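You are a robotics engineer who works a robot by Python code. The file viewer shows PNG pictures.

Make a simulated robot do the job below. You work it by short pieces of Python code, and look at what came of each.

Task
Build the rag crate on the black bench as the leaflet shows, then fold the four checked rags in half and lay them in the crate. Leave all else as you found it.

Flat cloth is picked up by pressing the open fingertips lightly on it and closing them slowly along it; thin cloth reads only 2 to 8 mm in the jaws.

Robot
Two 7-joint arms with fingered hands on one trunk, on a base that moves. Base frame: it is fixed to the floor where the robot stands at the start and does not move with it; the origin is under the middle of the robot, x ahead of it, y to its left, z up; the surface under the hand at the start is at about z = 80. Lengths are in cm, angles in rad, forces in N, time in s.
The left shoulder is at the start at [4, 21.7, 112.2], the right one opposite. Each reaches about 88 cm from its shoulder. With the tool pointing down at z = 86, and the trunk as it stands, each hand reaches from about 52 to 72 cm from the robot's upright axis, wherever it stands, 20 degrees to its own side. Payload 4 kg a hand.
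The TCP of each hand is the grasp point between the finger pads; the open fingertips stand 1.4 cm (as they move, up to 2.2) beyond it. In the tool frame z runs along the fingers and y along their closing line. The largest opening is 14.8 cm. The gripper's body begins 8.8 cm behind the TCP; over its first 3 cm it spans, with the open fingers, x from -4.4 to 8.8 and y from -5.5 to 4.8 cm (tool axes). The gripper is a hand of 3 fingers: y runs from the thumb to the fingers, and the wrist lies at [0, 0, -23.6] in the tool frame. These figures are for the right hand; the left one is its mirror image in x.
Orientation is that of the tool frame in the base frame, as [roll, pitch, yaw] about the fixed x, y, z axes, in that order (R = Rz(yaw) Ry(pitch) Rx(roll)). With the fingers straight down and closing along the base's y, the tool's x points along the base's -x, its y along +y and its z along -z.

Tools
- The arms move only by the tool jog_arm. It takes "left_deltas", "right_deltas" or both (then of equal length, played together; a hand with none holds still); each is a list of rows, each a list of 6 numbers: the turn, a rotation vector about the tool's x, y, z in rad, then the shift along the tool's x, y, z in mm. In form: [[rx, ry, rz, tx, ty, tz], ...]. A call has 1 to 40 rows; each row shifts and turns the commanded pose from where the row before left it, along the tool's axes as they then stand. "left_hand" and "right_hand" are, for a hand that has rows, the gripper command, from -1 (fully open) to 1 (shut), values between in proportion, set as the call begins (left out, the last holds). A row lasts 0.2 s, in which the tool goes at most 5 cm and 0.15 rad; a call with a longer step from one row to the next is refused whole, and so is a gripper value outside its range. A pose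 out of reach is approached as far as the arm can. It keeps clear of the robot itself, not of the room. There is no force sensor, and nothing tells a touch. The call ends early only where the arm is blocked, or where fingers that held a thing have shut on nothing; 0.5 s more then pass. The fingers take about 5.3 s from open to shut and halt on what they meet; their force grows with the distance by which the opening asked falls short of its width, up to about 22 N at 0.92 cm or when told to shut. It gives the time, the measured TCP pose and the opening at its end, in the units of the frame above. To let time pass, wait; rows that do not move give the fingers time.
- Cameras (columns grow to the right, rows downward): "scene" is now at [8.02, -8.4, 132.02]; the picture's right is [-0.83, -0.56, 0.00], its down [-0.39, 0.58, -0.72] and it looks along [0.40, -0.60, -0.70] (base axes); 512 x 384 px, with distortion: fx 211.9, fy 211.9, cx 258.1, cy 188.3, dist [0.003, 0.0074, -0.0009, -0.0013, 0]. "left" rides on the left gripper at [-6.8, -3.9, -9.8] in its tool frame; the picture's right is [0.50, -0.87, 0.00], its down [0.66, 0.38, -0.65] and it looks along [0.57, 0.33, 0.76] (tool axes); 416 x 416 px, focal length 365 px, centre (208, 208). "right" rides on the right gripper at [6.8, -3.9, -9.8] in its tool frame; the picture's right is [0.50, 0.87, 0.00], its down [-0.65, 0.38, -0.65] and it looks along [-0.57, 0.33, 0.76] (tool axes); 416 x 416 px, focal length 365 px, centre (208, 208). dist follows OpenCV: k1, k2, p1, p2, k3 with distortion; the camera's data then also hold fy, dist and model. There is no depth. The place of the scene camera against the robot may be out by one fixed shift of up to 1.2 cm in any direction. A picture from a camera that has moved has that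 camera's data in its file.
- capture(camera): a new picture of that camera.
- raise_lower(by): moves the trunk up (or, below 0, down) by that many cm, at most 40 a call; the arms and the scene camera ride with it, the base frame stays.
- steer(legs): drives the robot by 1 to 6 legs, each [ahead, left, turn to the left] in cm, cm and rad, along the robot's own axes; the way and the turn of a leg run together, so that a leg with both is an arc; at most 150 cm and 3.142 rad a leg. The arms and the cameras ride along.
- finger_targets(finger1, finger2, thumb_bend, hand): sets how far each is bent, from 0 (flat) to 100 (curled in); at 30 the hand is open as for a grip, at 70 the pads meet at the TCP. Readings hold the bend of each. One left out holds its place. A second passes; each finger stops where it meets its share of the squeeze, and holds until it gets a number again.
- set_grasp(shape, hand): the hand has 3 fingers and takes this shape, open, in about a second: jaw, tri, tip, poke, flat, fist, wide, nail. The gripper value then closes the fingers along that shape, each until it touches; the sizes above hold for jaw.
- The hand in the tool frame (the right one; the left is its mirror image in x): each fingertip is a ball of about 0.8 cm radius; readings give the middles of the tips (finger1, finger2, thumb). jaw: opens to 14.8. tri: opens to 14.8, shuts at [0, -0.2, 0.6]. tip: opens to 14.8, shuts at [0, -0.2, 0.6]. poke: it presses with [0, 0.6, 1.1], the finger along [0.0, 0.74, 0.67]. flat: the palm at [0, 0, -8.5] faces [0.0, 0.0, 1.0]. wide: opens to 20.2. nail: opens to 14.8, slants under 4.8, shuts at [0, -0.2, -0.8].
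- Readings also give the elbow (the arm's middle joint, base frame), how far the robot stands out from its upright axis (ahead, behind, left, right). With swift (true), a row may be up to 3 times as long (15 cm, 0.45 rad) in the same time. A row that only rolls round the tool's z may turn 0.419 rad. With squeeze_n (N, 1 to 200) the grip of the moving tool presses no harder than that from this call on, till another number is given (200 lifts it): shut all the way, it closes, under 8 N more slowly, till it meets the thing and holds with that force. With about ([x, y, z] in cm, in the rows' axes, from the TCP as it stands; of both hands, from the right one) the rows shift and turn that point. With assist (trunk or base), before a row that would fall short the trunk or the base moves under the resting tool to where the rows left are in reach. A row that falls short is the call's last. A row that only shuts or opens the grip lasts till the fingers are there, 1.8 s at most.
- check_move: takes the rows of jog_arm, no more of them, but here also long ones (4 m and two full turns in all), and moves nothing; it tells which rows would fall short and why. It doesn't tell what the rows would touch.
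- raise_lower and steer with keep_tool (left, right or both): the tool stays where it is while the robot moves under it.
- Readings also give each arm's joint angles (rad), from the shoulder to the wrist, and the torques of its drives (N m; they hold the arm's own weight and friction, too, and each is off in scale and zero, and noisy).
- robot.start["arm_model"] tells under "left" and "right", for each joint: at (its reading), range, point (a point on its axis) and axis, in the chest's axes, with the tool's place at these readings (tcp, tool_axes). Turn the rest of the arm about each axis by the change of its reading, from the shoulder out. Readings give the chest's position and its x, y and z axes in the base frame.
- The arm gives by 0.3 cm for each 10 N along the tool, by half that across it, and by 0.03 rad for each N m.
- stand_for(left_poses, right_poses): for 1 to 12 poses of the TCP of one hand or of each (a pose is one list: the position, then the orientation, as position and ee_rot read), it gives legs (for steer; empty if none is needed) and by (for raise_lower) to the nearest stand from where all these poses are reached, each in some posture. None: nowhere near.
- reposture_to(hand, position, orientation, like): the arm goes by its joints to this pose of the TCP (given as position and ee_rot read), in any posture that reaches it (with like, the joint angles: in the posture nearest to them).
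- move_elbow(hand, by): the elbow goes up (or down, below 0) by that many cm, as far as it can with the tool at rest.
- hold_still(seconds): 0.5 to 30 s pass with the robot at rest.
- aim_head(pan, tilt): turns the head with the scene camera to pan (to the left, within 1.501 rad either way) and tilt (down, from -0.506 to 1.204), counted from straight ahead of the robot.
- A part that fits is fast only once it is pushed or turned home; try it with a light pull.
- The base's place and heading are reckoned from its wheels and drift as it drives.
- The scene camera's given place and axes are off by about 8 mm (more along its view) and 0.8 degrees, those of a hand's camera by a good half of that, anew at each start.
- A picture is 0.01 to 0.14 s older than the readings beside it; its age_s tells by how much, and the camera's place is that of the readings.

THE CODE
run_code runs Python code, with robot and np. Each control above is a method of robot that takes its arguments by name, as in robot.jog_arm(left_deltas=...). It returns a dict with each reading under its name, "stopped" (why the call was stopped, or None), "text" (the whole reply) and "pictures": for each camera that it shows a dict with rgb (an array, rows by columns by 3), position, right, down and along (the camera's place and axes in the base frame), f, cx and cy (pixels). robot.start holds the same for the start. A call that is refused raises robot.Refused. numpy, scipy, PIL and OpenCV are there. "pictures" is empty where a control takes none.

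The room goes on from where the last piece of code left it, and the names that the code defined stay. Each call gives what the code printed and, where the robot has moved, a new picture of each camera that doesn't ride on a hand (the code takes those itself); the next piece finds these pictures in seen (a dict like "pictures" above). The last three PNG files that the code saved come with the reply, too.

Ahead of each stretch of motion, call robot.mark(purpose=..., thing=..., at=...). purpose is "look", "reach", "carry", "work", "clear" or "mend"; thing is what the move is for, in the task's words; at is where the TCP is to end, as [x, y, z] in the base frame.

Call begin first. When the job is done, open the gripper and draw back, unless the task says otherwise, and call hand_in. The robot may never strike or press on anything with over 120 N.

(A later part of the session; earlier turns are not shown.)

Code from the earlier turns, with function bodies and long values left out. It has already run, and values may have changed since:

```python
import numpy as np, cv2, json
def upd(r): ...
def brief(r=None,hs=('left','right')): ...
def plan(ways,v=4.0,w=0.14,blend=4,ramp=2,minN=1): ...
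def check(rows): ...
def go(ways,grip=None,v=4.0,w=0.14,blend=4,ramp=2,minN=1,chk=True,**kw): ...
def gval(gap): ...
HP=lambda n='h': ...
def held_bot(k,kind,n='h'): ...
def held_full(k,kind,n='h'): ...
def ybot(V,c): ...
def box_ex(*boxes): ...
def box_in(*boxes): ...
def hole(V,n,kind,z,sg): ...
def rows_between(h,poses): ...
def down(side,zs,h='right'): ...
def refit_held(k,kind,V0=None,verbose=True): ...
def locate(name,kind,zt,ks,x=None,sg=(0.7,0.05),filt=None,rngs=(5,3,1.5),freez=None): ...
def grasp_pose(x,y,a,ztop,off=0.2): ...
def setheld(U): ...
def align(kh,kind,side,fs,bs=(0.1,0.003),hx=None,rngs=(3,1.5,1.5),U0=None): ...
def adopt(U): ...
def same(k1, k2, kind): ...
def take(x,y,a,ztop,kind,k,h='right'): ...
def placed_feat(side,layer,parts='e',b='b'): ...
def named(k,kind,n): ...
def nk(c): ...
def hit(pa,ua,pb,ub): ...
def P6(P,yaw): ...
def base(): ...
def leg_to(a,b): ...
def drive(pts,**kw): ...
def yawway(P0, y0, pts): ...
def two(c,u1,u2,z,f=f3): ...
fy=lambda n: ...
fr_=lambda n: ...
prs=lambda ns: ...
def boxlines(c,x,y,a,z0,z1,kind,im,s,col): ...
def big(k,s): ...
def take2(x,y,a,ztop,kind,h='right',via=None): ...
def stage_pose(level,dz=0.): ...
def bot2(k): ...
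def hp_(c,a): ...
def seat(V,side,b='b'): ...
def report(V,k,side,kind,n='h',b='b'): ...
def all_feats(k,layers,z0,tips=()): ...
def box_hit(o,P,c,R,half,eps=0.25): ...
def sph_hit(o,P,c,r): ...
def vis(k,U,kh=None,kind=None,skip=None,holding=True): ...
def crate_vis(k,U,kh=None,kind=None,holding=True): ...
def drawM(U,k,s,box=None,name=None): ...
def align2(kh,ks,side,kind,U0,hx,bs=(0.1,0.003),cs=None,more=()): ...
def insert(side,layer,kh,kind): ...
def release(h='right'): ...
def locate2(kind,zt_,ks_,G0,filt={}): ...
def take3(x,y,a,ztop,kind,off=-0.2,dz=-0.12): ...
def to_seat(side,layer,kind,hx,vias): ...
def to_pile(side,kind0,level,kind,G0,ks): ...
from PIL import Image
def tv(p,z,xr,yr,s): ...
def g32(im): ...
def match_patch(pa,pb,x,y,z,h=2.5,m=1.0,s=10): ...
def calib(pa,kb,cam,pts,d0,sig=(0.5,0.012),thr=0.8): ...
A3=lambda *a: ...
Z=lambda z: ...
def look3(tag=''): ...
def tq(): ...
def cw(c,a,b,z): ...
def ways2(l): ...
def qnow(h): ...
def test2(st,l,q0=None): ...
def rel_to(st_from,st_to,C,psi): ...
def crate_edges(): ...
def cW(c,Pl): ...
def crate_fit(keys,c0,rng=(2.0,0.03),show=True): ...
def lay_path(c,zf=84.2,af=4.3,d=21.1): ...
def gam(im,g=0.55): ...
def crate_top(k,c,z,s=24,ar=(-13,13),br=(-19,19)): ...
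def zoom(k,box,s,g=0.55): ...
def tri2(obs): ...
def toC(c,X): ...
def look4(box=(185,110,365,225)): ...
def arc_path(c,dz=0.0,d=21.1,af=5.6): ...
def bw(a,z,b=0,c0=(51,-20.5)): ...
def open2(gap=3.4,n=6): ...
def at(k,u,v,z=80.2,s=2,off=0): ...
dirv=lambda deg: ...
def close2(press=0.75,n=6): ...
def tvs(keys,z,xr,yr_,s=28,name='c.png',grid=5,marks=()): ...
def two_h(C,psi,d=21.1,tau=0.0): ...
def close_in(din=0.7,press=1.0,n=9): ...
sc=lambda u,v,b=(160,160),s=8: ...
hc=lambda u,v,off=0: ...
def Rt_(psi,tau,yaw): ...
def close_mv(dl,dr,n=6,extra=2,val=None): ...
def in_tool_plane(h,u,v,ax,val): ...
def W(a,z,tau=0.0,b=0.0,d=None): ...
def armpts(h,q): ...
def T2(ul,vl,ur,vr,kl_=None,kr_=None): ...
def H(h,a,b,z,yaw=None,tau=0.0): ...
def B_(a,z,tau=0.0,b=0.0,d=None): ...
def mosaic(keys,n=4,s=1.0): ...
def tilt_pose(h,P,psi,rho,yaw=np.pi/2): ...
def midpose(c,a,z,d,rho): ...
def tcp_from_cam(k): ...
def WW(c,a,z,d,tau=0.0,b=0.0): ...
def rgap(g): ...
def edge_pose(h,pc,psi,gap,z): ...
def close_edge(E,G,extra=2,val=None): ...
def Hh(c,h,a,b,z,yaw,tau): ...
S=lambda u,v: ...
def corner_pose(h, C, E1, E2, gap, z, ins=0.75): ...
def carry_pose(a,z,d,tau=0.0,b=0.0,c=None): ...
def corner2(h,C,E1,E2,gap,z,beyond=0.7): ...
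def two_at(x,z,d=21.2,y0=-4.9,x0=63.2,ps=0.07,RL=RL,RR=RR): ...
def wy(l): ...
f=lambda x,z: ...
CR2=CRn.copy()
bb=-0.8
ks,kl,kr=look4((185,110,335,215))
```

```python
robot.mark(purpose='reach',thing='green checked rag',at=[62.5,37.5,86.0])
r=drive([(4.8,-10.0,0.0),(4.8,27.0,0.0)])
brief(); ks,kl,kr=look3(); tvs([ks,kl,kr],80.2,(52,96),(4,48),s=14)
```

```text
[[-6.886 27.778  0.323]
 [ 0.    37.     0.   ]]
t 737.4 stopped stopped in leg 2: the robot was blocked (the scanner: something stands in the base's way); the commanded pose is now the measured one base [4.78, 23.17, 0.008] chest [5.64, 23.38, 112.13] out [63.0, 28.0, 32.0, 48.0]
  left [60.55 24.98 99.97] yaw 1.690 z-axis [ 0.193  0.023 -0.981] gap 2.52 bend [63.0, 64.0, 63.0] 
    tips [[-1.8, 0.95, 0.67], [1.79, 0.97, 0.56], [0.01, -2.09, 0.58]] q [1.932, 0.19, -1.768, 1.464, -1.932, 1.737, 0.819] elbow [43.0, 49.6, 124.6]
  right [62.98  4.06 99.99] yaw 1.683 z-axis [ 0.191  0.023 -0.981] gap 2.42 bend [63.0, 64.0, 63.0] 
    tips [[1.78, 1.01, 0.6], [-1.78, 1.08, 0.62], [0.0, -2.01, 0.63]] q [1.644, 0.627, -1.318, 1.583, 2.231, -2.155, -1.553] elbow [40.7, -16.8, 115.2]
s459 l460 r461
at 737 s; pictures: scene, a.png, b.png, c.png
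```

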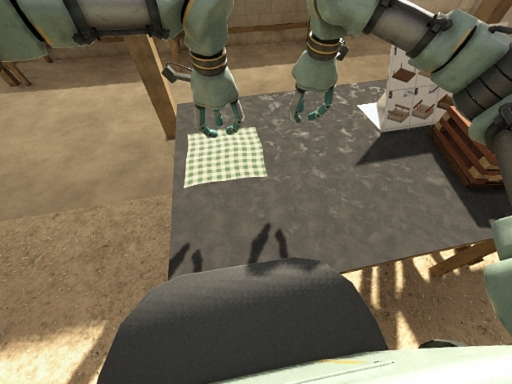

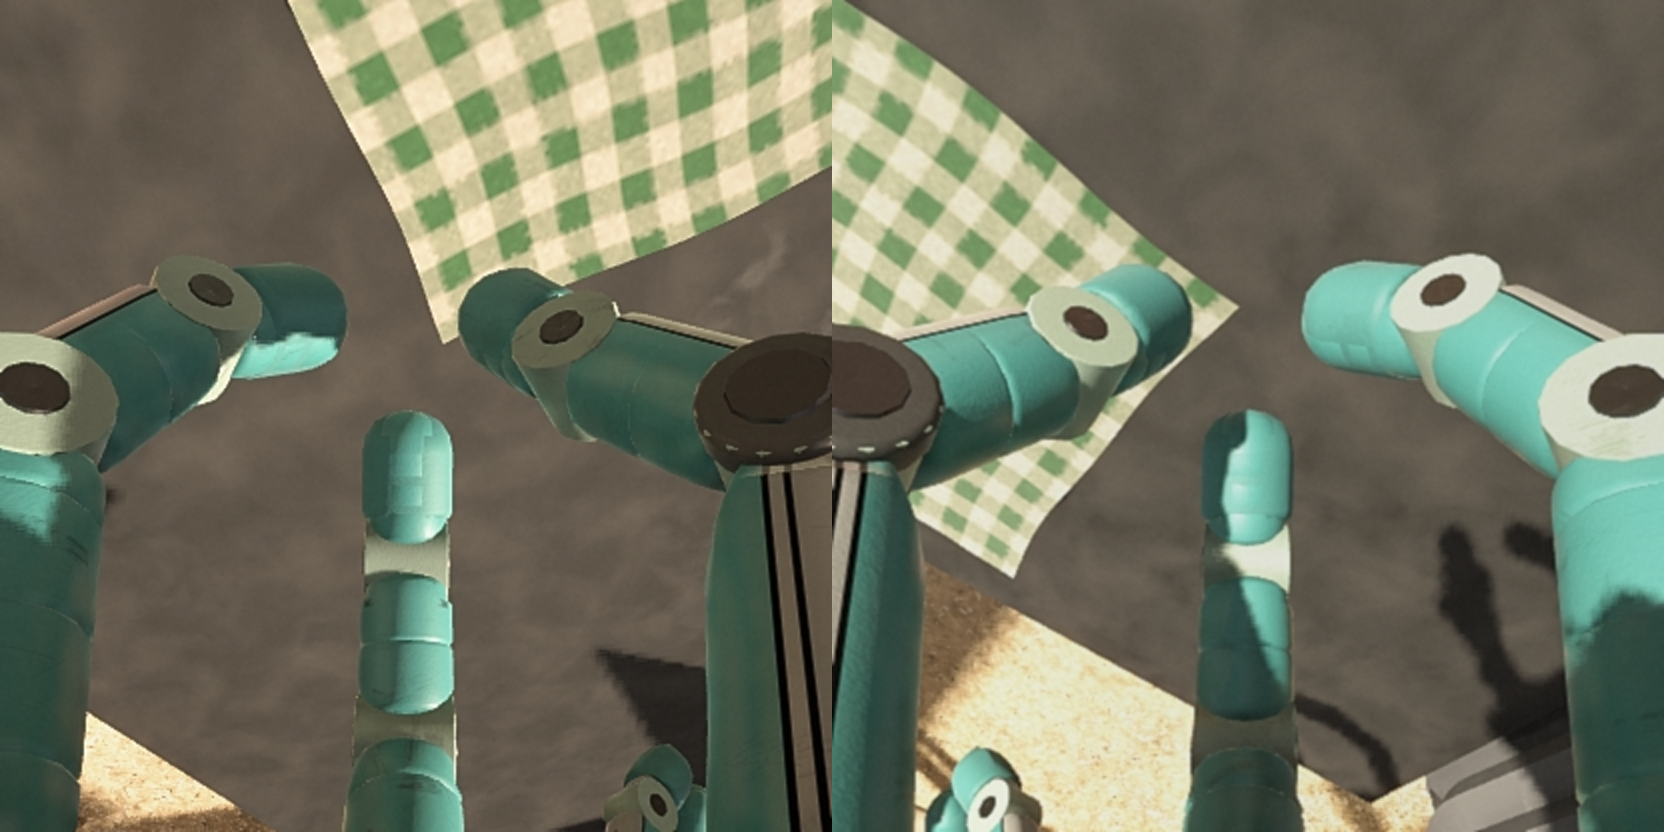

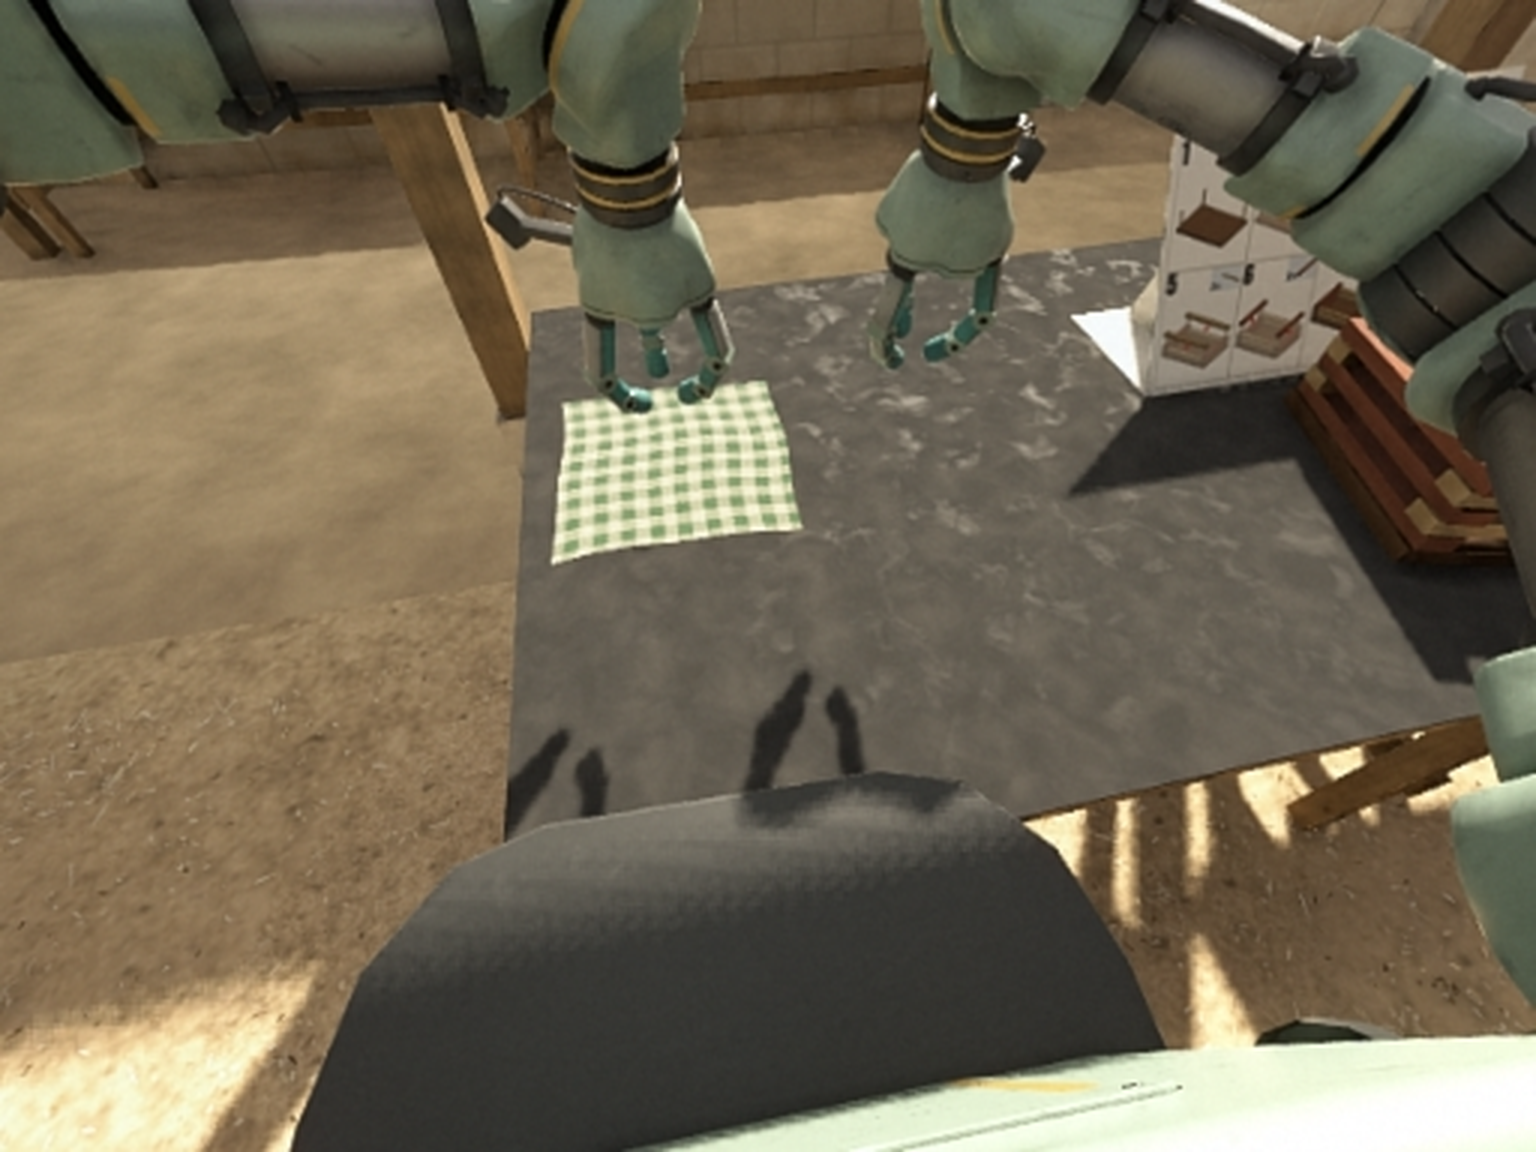

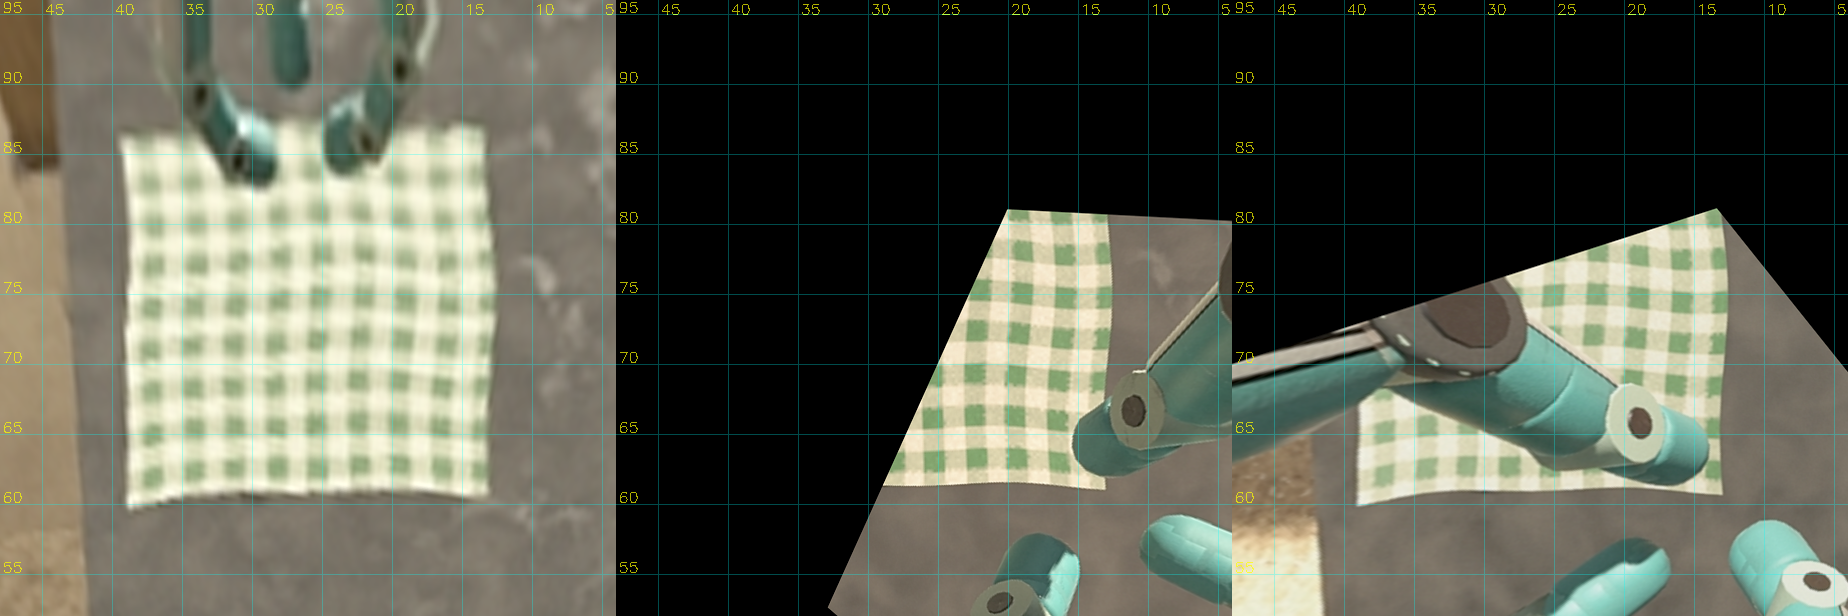

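```python
G=4.3
PL=corner2('left',(60.2,39.0),(65,39.0),(60.9,34.5),G,85.0,beyond=0.65)
PR=corner2('right',(60.75,13.05),(65,13.2),(61.15,17.5),G,85.0,beyond=0.65)
r=go({'left':[(PL[0]+A3(-0.3,-1,3),PL[1]),PL],'right':[(PR[0]+A3(0,-1,3),PR[1]),PR]},grip={'left':gval(G),'right':gval(G)},v=3.0,blend=2)
ks,kl,kr=look4((165,105,295,205)); brief()
```

```text
left ang 81 TCP [61.92 37.53] yaw 109 along 4.47 inset 0.5
right ang 83 TCP [62.39 14.61] yaw 73 along 4.46 inset 0.57
s462 l463 r464
t 739.7 stopped None base [4.78, 23.17, 0.008] chest [5.68, 23.5, 112.13] out [64.0, 28.0, 42.0, 38.0]
  left [61.89 37.64 84.97] yaw 1.905 z-axis [-0.003 -0.001 -1.   ] gap 4.41 bend [58.0, 59.0, 58.0] 
    tips [[-2.46, 1.5, 0.64], [2.67, 1.55, 0.59], [0.0, -2.99, 0.58]] q [1.663, 0.424, -1.845, 1.408, -1.93, 1.613, 0.801] elbow [43.1, 58.0, 114.6]
  right [62.38 14.68 84.96] yaw 1.283 z-axis [ 0.    -0.004 -1.   ] gap 4.3 bend [58.0, 58.0, 58.0] 
    tips [[2.59, 1.47, 0.63], [-2.6, 1.52, 0.62], [0.05, -2.91, 0.6]] q [1.452, 0.347, -1.47, 1.36, 2.082, -1.96, -1.197] elbow [44.6, -7.3, 108.3]
at 740 s; pictures: scene, a.png, b.png
```

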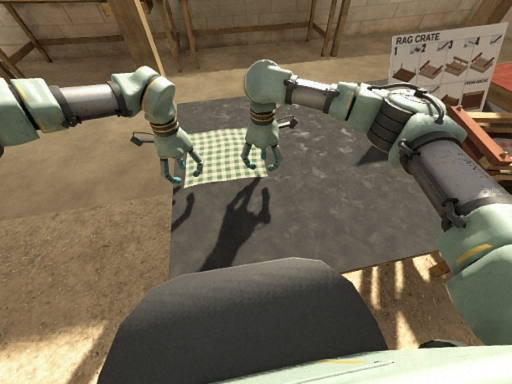

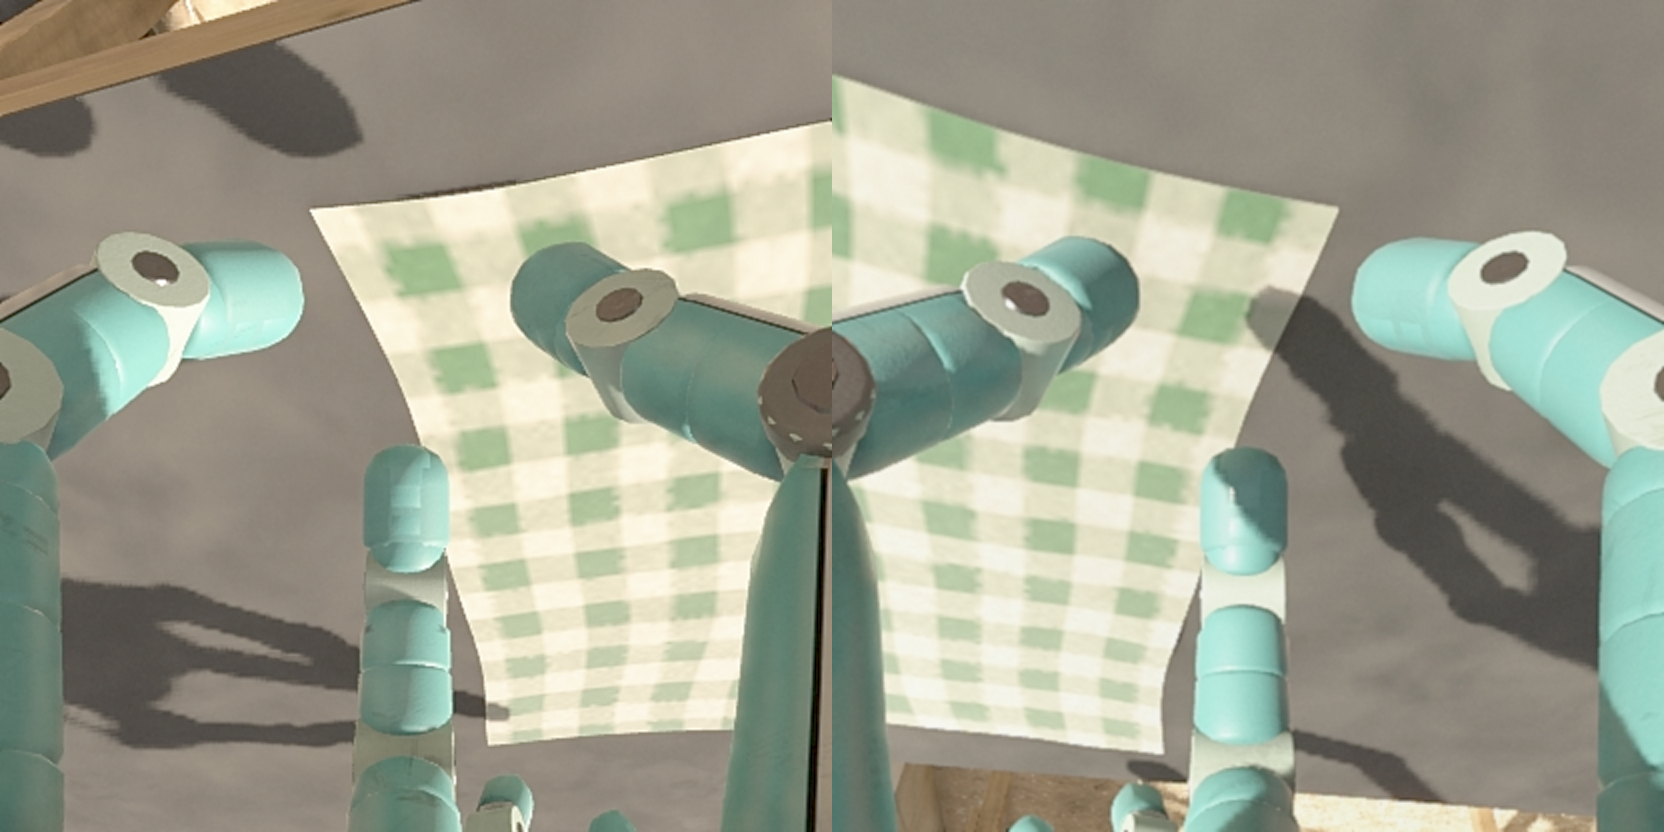

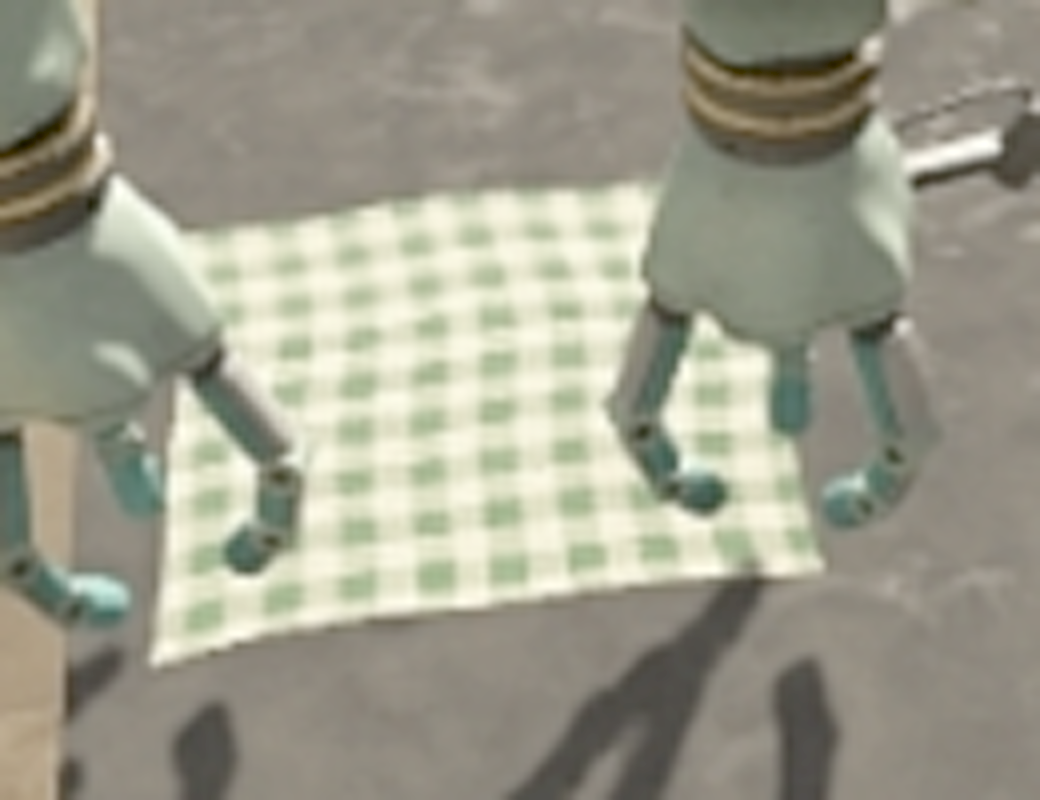

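```python
cl=[at(kl,*p,z=80.15) for p in [(310,209),(540,178),(398,385)]]
cr=[at(kr,*p,z=80.15,off=832) for p in [(1338,208),(1120,163),(1256,395)]]
print(np.round(cl,2),np.round(cr,2))
PL=corner2('left',*cl,4.35,81.52,beyond=0.68); PR=corner2('right',*cr,4.3,81.47,beyond=0.65)
r=go({'left':[(PL[0]+A3(0,0,1.5),PL[1]),PL],'right':[(PR[0]+A3(0,0,1.5),PR[1]),PR]},v=1.0,blend=1)
ks,kl,kr=look4((165,105,295,205)); brief()
```

```text
[[60.25 39.17 80.15]
 [65.11 38.96 80.15]
 [61.15 34.11 80.15]] [[60.66 13.09 80.15]
 [65.3  13.27 80.15]
 [61.04 18.49 80.15]]
left ang 78 TCP [61.95 37.68] yaw 109 along 4.5 inset 0.35
right ang 84 TCP [62.28 14.66] yaw 74 along 4.45 inset 0.6
s465 l466 r467
t 741.4 stopped None base [4.78, 23.17, 0.008] chest [5.63, 23.5, 112.14] out [64.0, 28.0, 42.0, 38.0]
  left [61.99 37.68 81.67] yaw 1.906 z-axis [ 0.    -0.002 -1.   ] gap 4.41 bend [58.0, 58.0, 58.0] 
    tips [[-2.46, 1.5, 0.64], [2.67, 1.55, 0.59], [0.0, -2.99, 0.58]] q [1.602, 0.417, -1.852, 1.386, -1.955, 1.56, 0.819] elbow [43.2, 57.7, 112.5]
  right [62.26 14.68 81.61] yaw 1.292 z-axis [ 0.003  0.009 -1.   ] gap 4.34 bend [58.0, 58.0, 58.0] 
    tips [[2.59, 1.47, 0.63], [-2.6, 1.52, 0.62], [0.05, -2.91, 0.6]] q [1.381, 0.347, -1.457, 1.347, 1.998, -1.906, -1.248] elbow [44.2, -7.3, 105.9]
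at 741 s; pictures: scene, a.png, b.png
```

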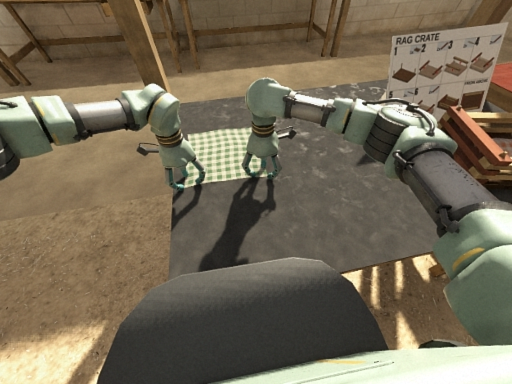

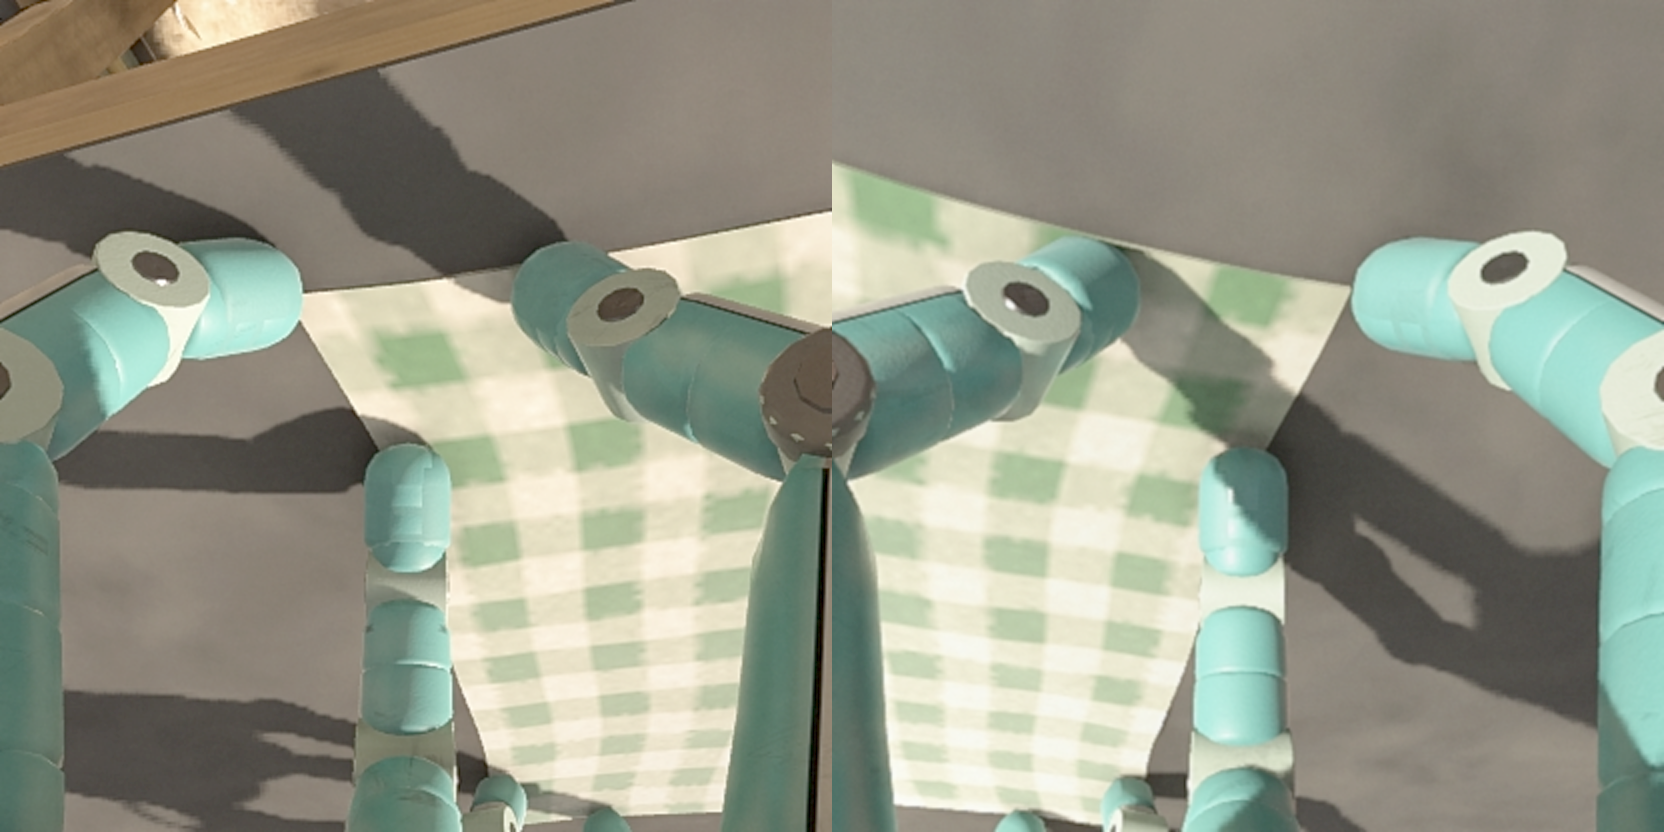

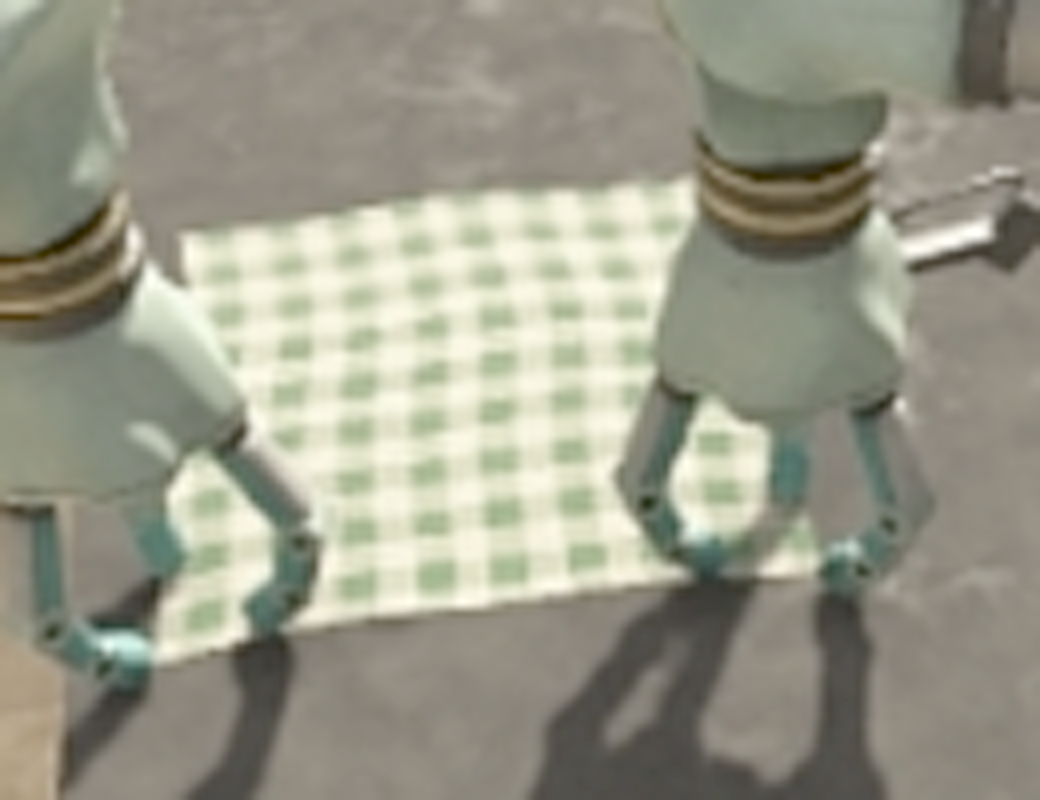

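```python
r=close_mv((0,-1.9,-0.08),(0,1.9,-0.05),n=6,extra=4)
ks,kl,kr=look4((165,105,295,205)); brief()
```

```text
s468 l469 r470
t 743.8 stopped None base [4.77, 23.17, 0.008] chest [5.46, 23.47, 112.14] out [63.0, 28.0, 40.0, 37.0]
  left [61.87 35.77 81.76] yaw 1.906 z-axis [-0.003 -0.001 -1.   ] gap 0.53 bend [70.0, 70.0, 66.0] 
    tips [[-0.71, 0.21, 0.67], [0.64, 0.23, 0.59], [-0.03, -1.41, 0.57]] q [1.599, 0.374, -1.847, 1.363, -1.951, 1.569, 0.836] elbow [43.7, 56.2, 112.4]
  right [62.24 16.48 81.65] yaw 1.294 z-axis [ 0.003  0.004 -1.   ] gap 0.24 bend [70.0, 70.0, 68.0] 
    tips [[0.71, 0.42, 0.68], [-0.87, 0.25, 0.47], [0.0, -1.1, 0.52]] q [1.384, 0.3, -1.463, 1.312, 1.997, -1.908, -1.234] elbow [44.6, -5.7, 105.9]
at 744 s; pictures: scene, a.png, b.png
```

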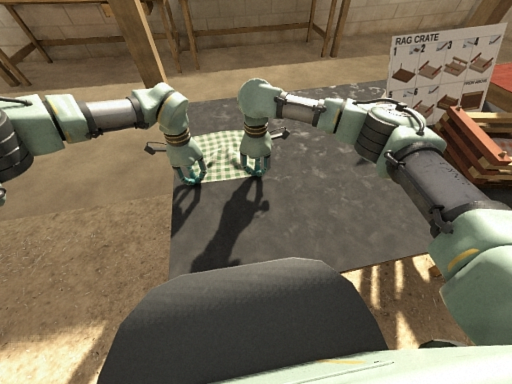

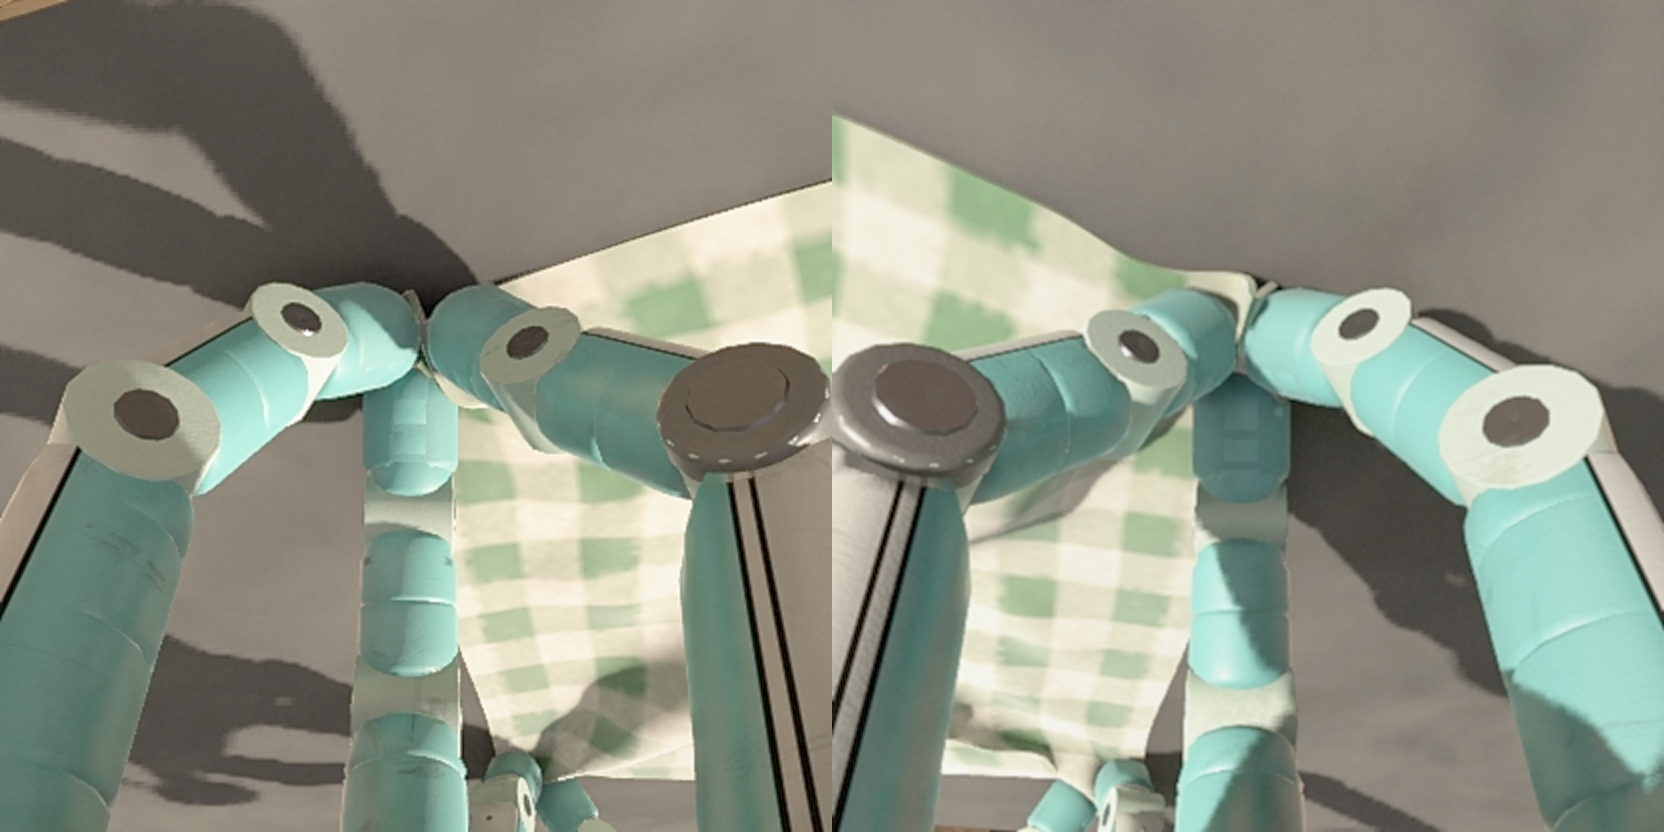

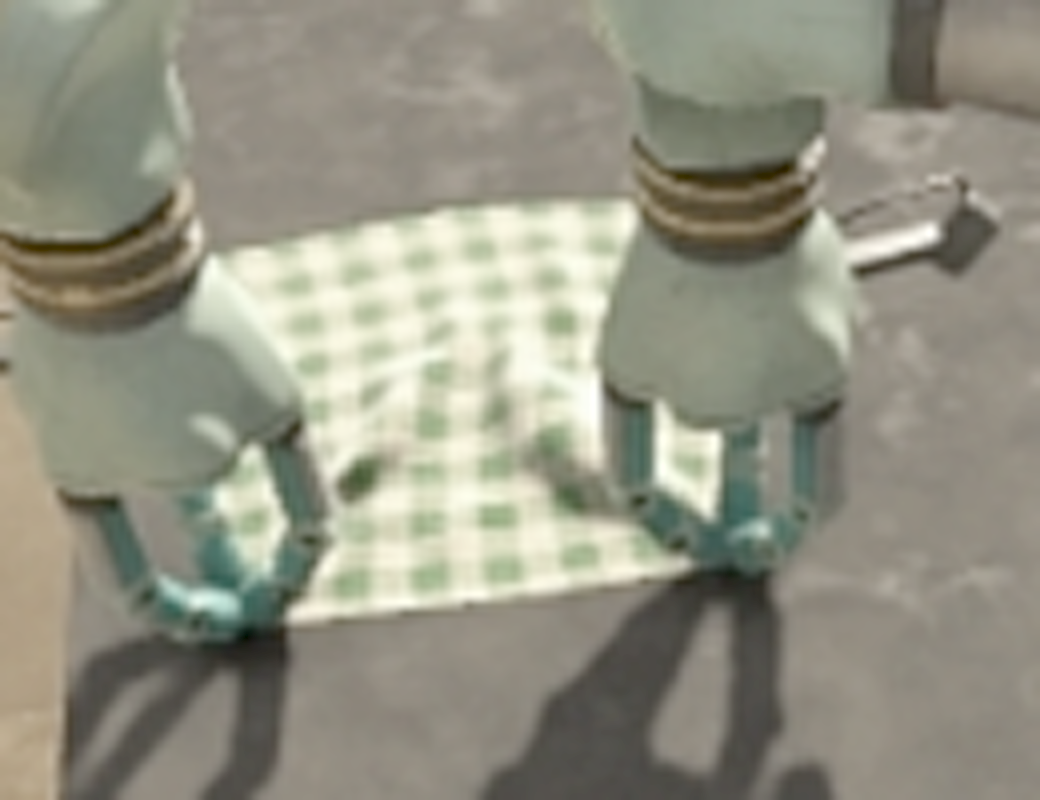

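```python
YL,YR=1.906,1.294
robot.mark(purpose='work',thing='green checked rag',at=[60.5,36.5,83.7])
r=go(ways2([(A3(61.2,26.1,85.0),0.0,20.8,0.0)]),v=1.0)
ks,kl,kr=look4((165,105,295,205)); brief()
```

```text
s471 l472 r473
t 745.4 stopped None base [4.78, 23.17, 0.008] chest [5.65, 23.49, 112.13] out [62.0, 28.0, 41.0, 38.0]
  left [61.26 36.32 84.75] yaw 1.903 z-axis [ 0.004 -0.006 -1.   ] gap 0.45 bend [70.0, 69.0, 66.0] 
    tips [[-0.68, 0.12, 0.65], [0.86, 0.21, 0.68], [-0.03, -1.41, 0.57]] q [1.656, 0.414, -1.836, 1.44, -1.943, 1.602, 0.848] elbow [43.2, 57.6, 114.4]
  right [61.12 15.99 84.88] yaw 1.294 z-axis [-0.001  0.002 -1.   ] gap 0.24 bend [70.0, 69.0, 68.0] 
    tips [[0.71, 0.42, 0.68], [-0.83, 0.36, 0.66], [-0.02, -0.97, 0.5]] q [1.452, 0.339, -1.478, 1.405, 2.086, -1.951, -1.157] elbow [44.6, -7.0, 108.3]
at 745 s; pictures: scene, a.png, b.png
```

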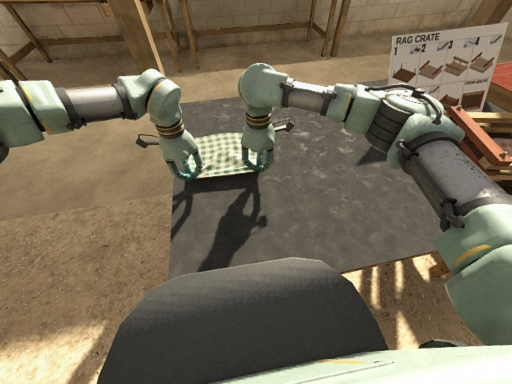

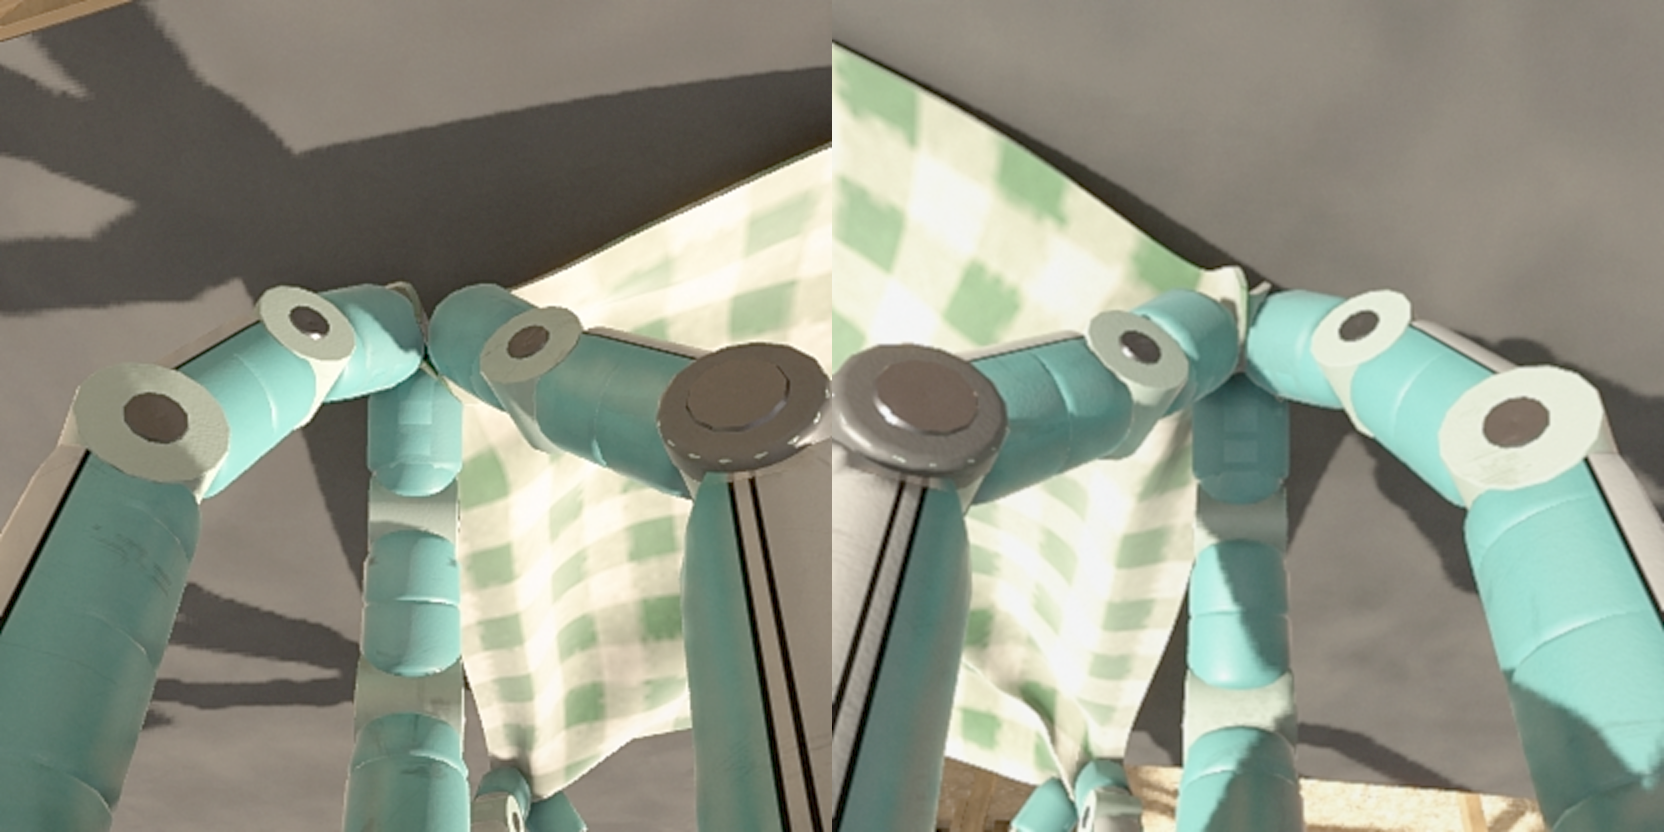

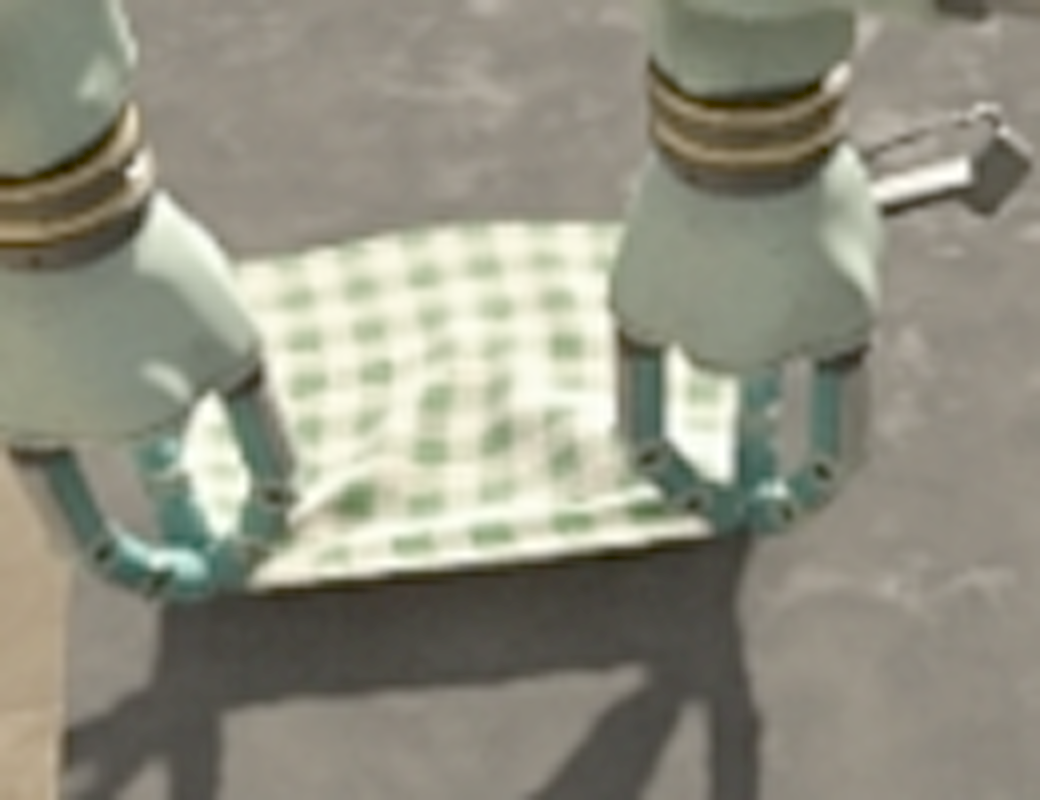

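```python
d_=19.6
path1=[(A3(54,25.9,90.0),0.0,d_,0.0),(A3(40.5,25.5,92.8),0.0,d_,0.0)]
path2=[(A3(47.0,25.5,92.2),0.0,d_,-0.2),(A3(52.5,25.5,89.0),0.0,d_,-0.4),(A3(55.5,25.5,85.7),0.0,d_,-0.5),(A3(57.5,25.5,83.8),0.0,d_,-0.55),(A3(60.5,25.5,86.5),0.0,d_,-0.35)]
test2(base(),path1+path2)
rows=plan(ways2(path1+path2),3.0,0.14,3,2,1); print(check(rows))
```

```text
left [54.  35.7 90. ] [ 1.76  0.51 -1.81  1.75 -1.94  1.68  1.03] 0.0
left [40.5 35.3 92.8] [ 1.8   0.6  -1.7   2.27 -1.96  1.75  1.44] 0.0
left [47.  35.3 92.2] [ 1.77  0.53 -1.75  1.84 -1.81  1.83  1.02] 0.0
left [52.5 35.3 89. ] [ 1.7   0.38 -1.85  1.37 -1.73  1.96  0.61] 0.0
left [55.5 35.3 85.7] [ 1.62  0.24 -1.94  1.02 -1.71  2.07  0.33] 0.0
left [57.5 35.3 83.8] [ 1.57  0.12 -2.03  0.71 -1.71  2.19  0.08] 0.0
left [60.5 35.3 86.5] [ 1.64  0.19 -1.93  0.89 -1.76  2.01  0.29] 0.0
right [54.  16.1 90. ] [ 1.58  0.4  -1.54  1.7   2.22 -1.95 -0.92] 0.0
right [40.5 15.7 92.8] [ 1.72  0.47 -1.6   2.22  2.29 -1.84 -0.53] 0.0
right [47.  15.7 92.2] [ 1.65  0.43 -1.58  1.8   2.49 -1.97 -0.84] 0.0
right [52.5 15.7 89. ] [ 1.56  0.31 -1.61  1.33  2.67 -2.16 -1.07] 0.0
right [55.5 15.7 85.7] [ 1.49  0.18 -1.63  0.97  2.75 -2.29 -1.21] 0.0
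right [57.5 15.7 83.8] [ 1.45  0.05 -1.63  0.63  2.8  -2.42 -1.32] 0.0
right [60.5 15.7 86.5] [ 1.5   0.13 -1.56  0.82  2.56 -2.25 -1.33] 0.0
(17, 'every row is in reach\nleft fingertips at the last pose, as now bent (base frame): [[60.0, 36.1, 85.9], [60.4, 34.6, 85.8], [61.6, 35.9, 85.5]]\nright fingertips at the last pose, as now bent (base frame): [[59.8, 14.9, 86.0], [60.2, 16.3, 85.9], [61.3, 15.2, 85.6]]')
at 745 s; pictures: scene
```

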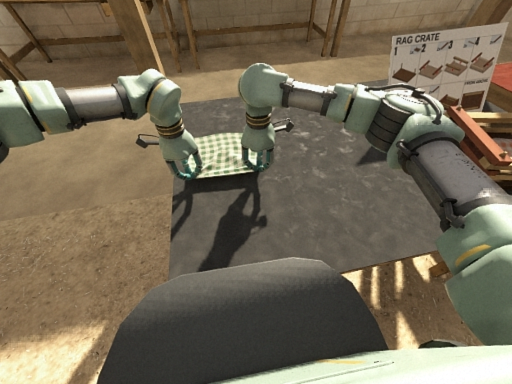

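```python
path1=[(A3(58.5,26.0,87.0),0.0,d_,0.0),(A3(53,25.9,90.5),0.0,d_,0.0),(A3(40.0,25.5,92.8),0.0,d_,0.0)]
r=go(ways2(path1),v=2.2,blend=3)
ks,kl,kr=look4((160,130,310,240)); brief()
```

```text
s474 l475 r476
t 748.6 stopped None base [4.78, 23.17, 0.008] chest [5.54, 23.5, 112.18] out [45.0, 28.0, 46.0, 42.0]
  left [40.03 35.38 92.73] yaw 1.912 z-axis [ 0.007  0.007 -1.   ] gap 0.45 bend [70.0, 70.0, 66.0] 
    tips [[-0.68, 0.12, 0.65], [0.8, 0.29, 0.67], [-0.03, -1.41, 0.57]] q [1.805, 0.578, -1.684, 2.311, -1.969, 1.756, 1.499] elbow [40.0, 63.0, 119.4]
  right [40.13 15.49 92.78] yaw 1.290 z-axis [-0.002 -0.002 -1.   ] gap 0.24 bend [70.0, 69.0, 68.0] 
    tips [[0.71, 0.42, 0.68], [-0.83, 0.36, 0.66], [-0.02, -0.97, 0.5]] q [1.723, 0.489, -1.585, 2.267, 2.3, -1.857, -0.483] elbow [42.8, -12.2, 117.3]
at 749 s; pictures: scene, a.png, b.png
```

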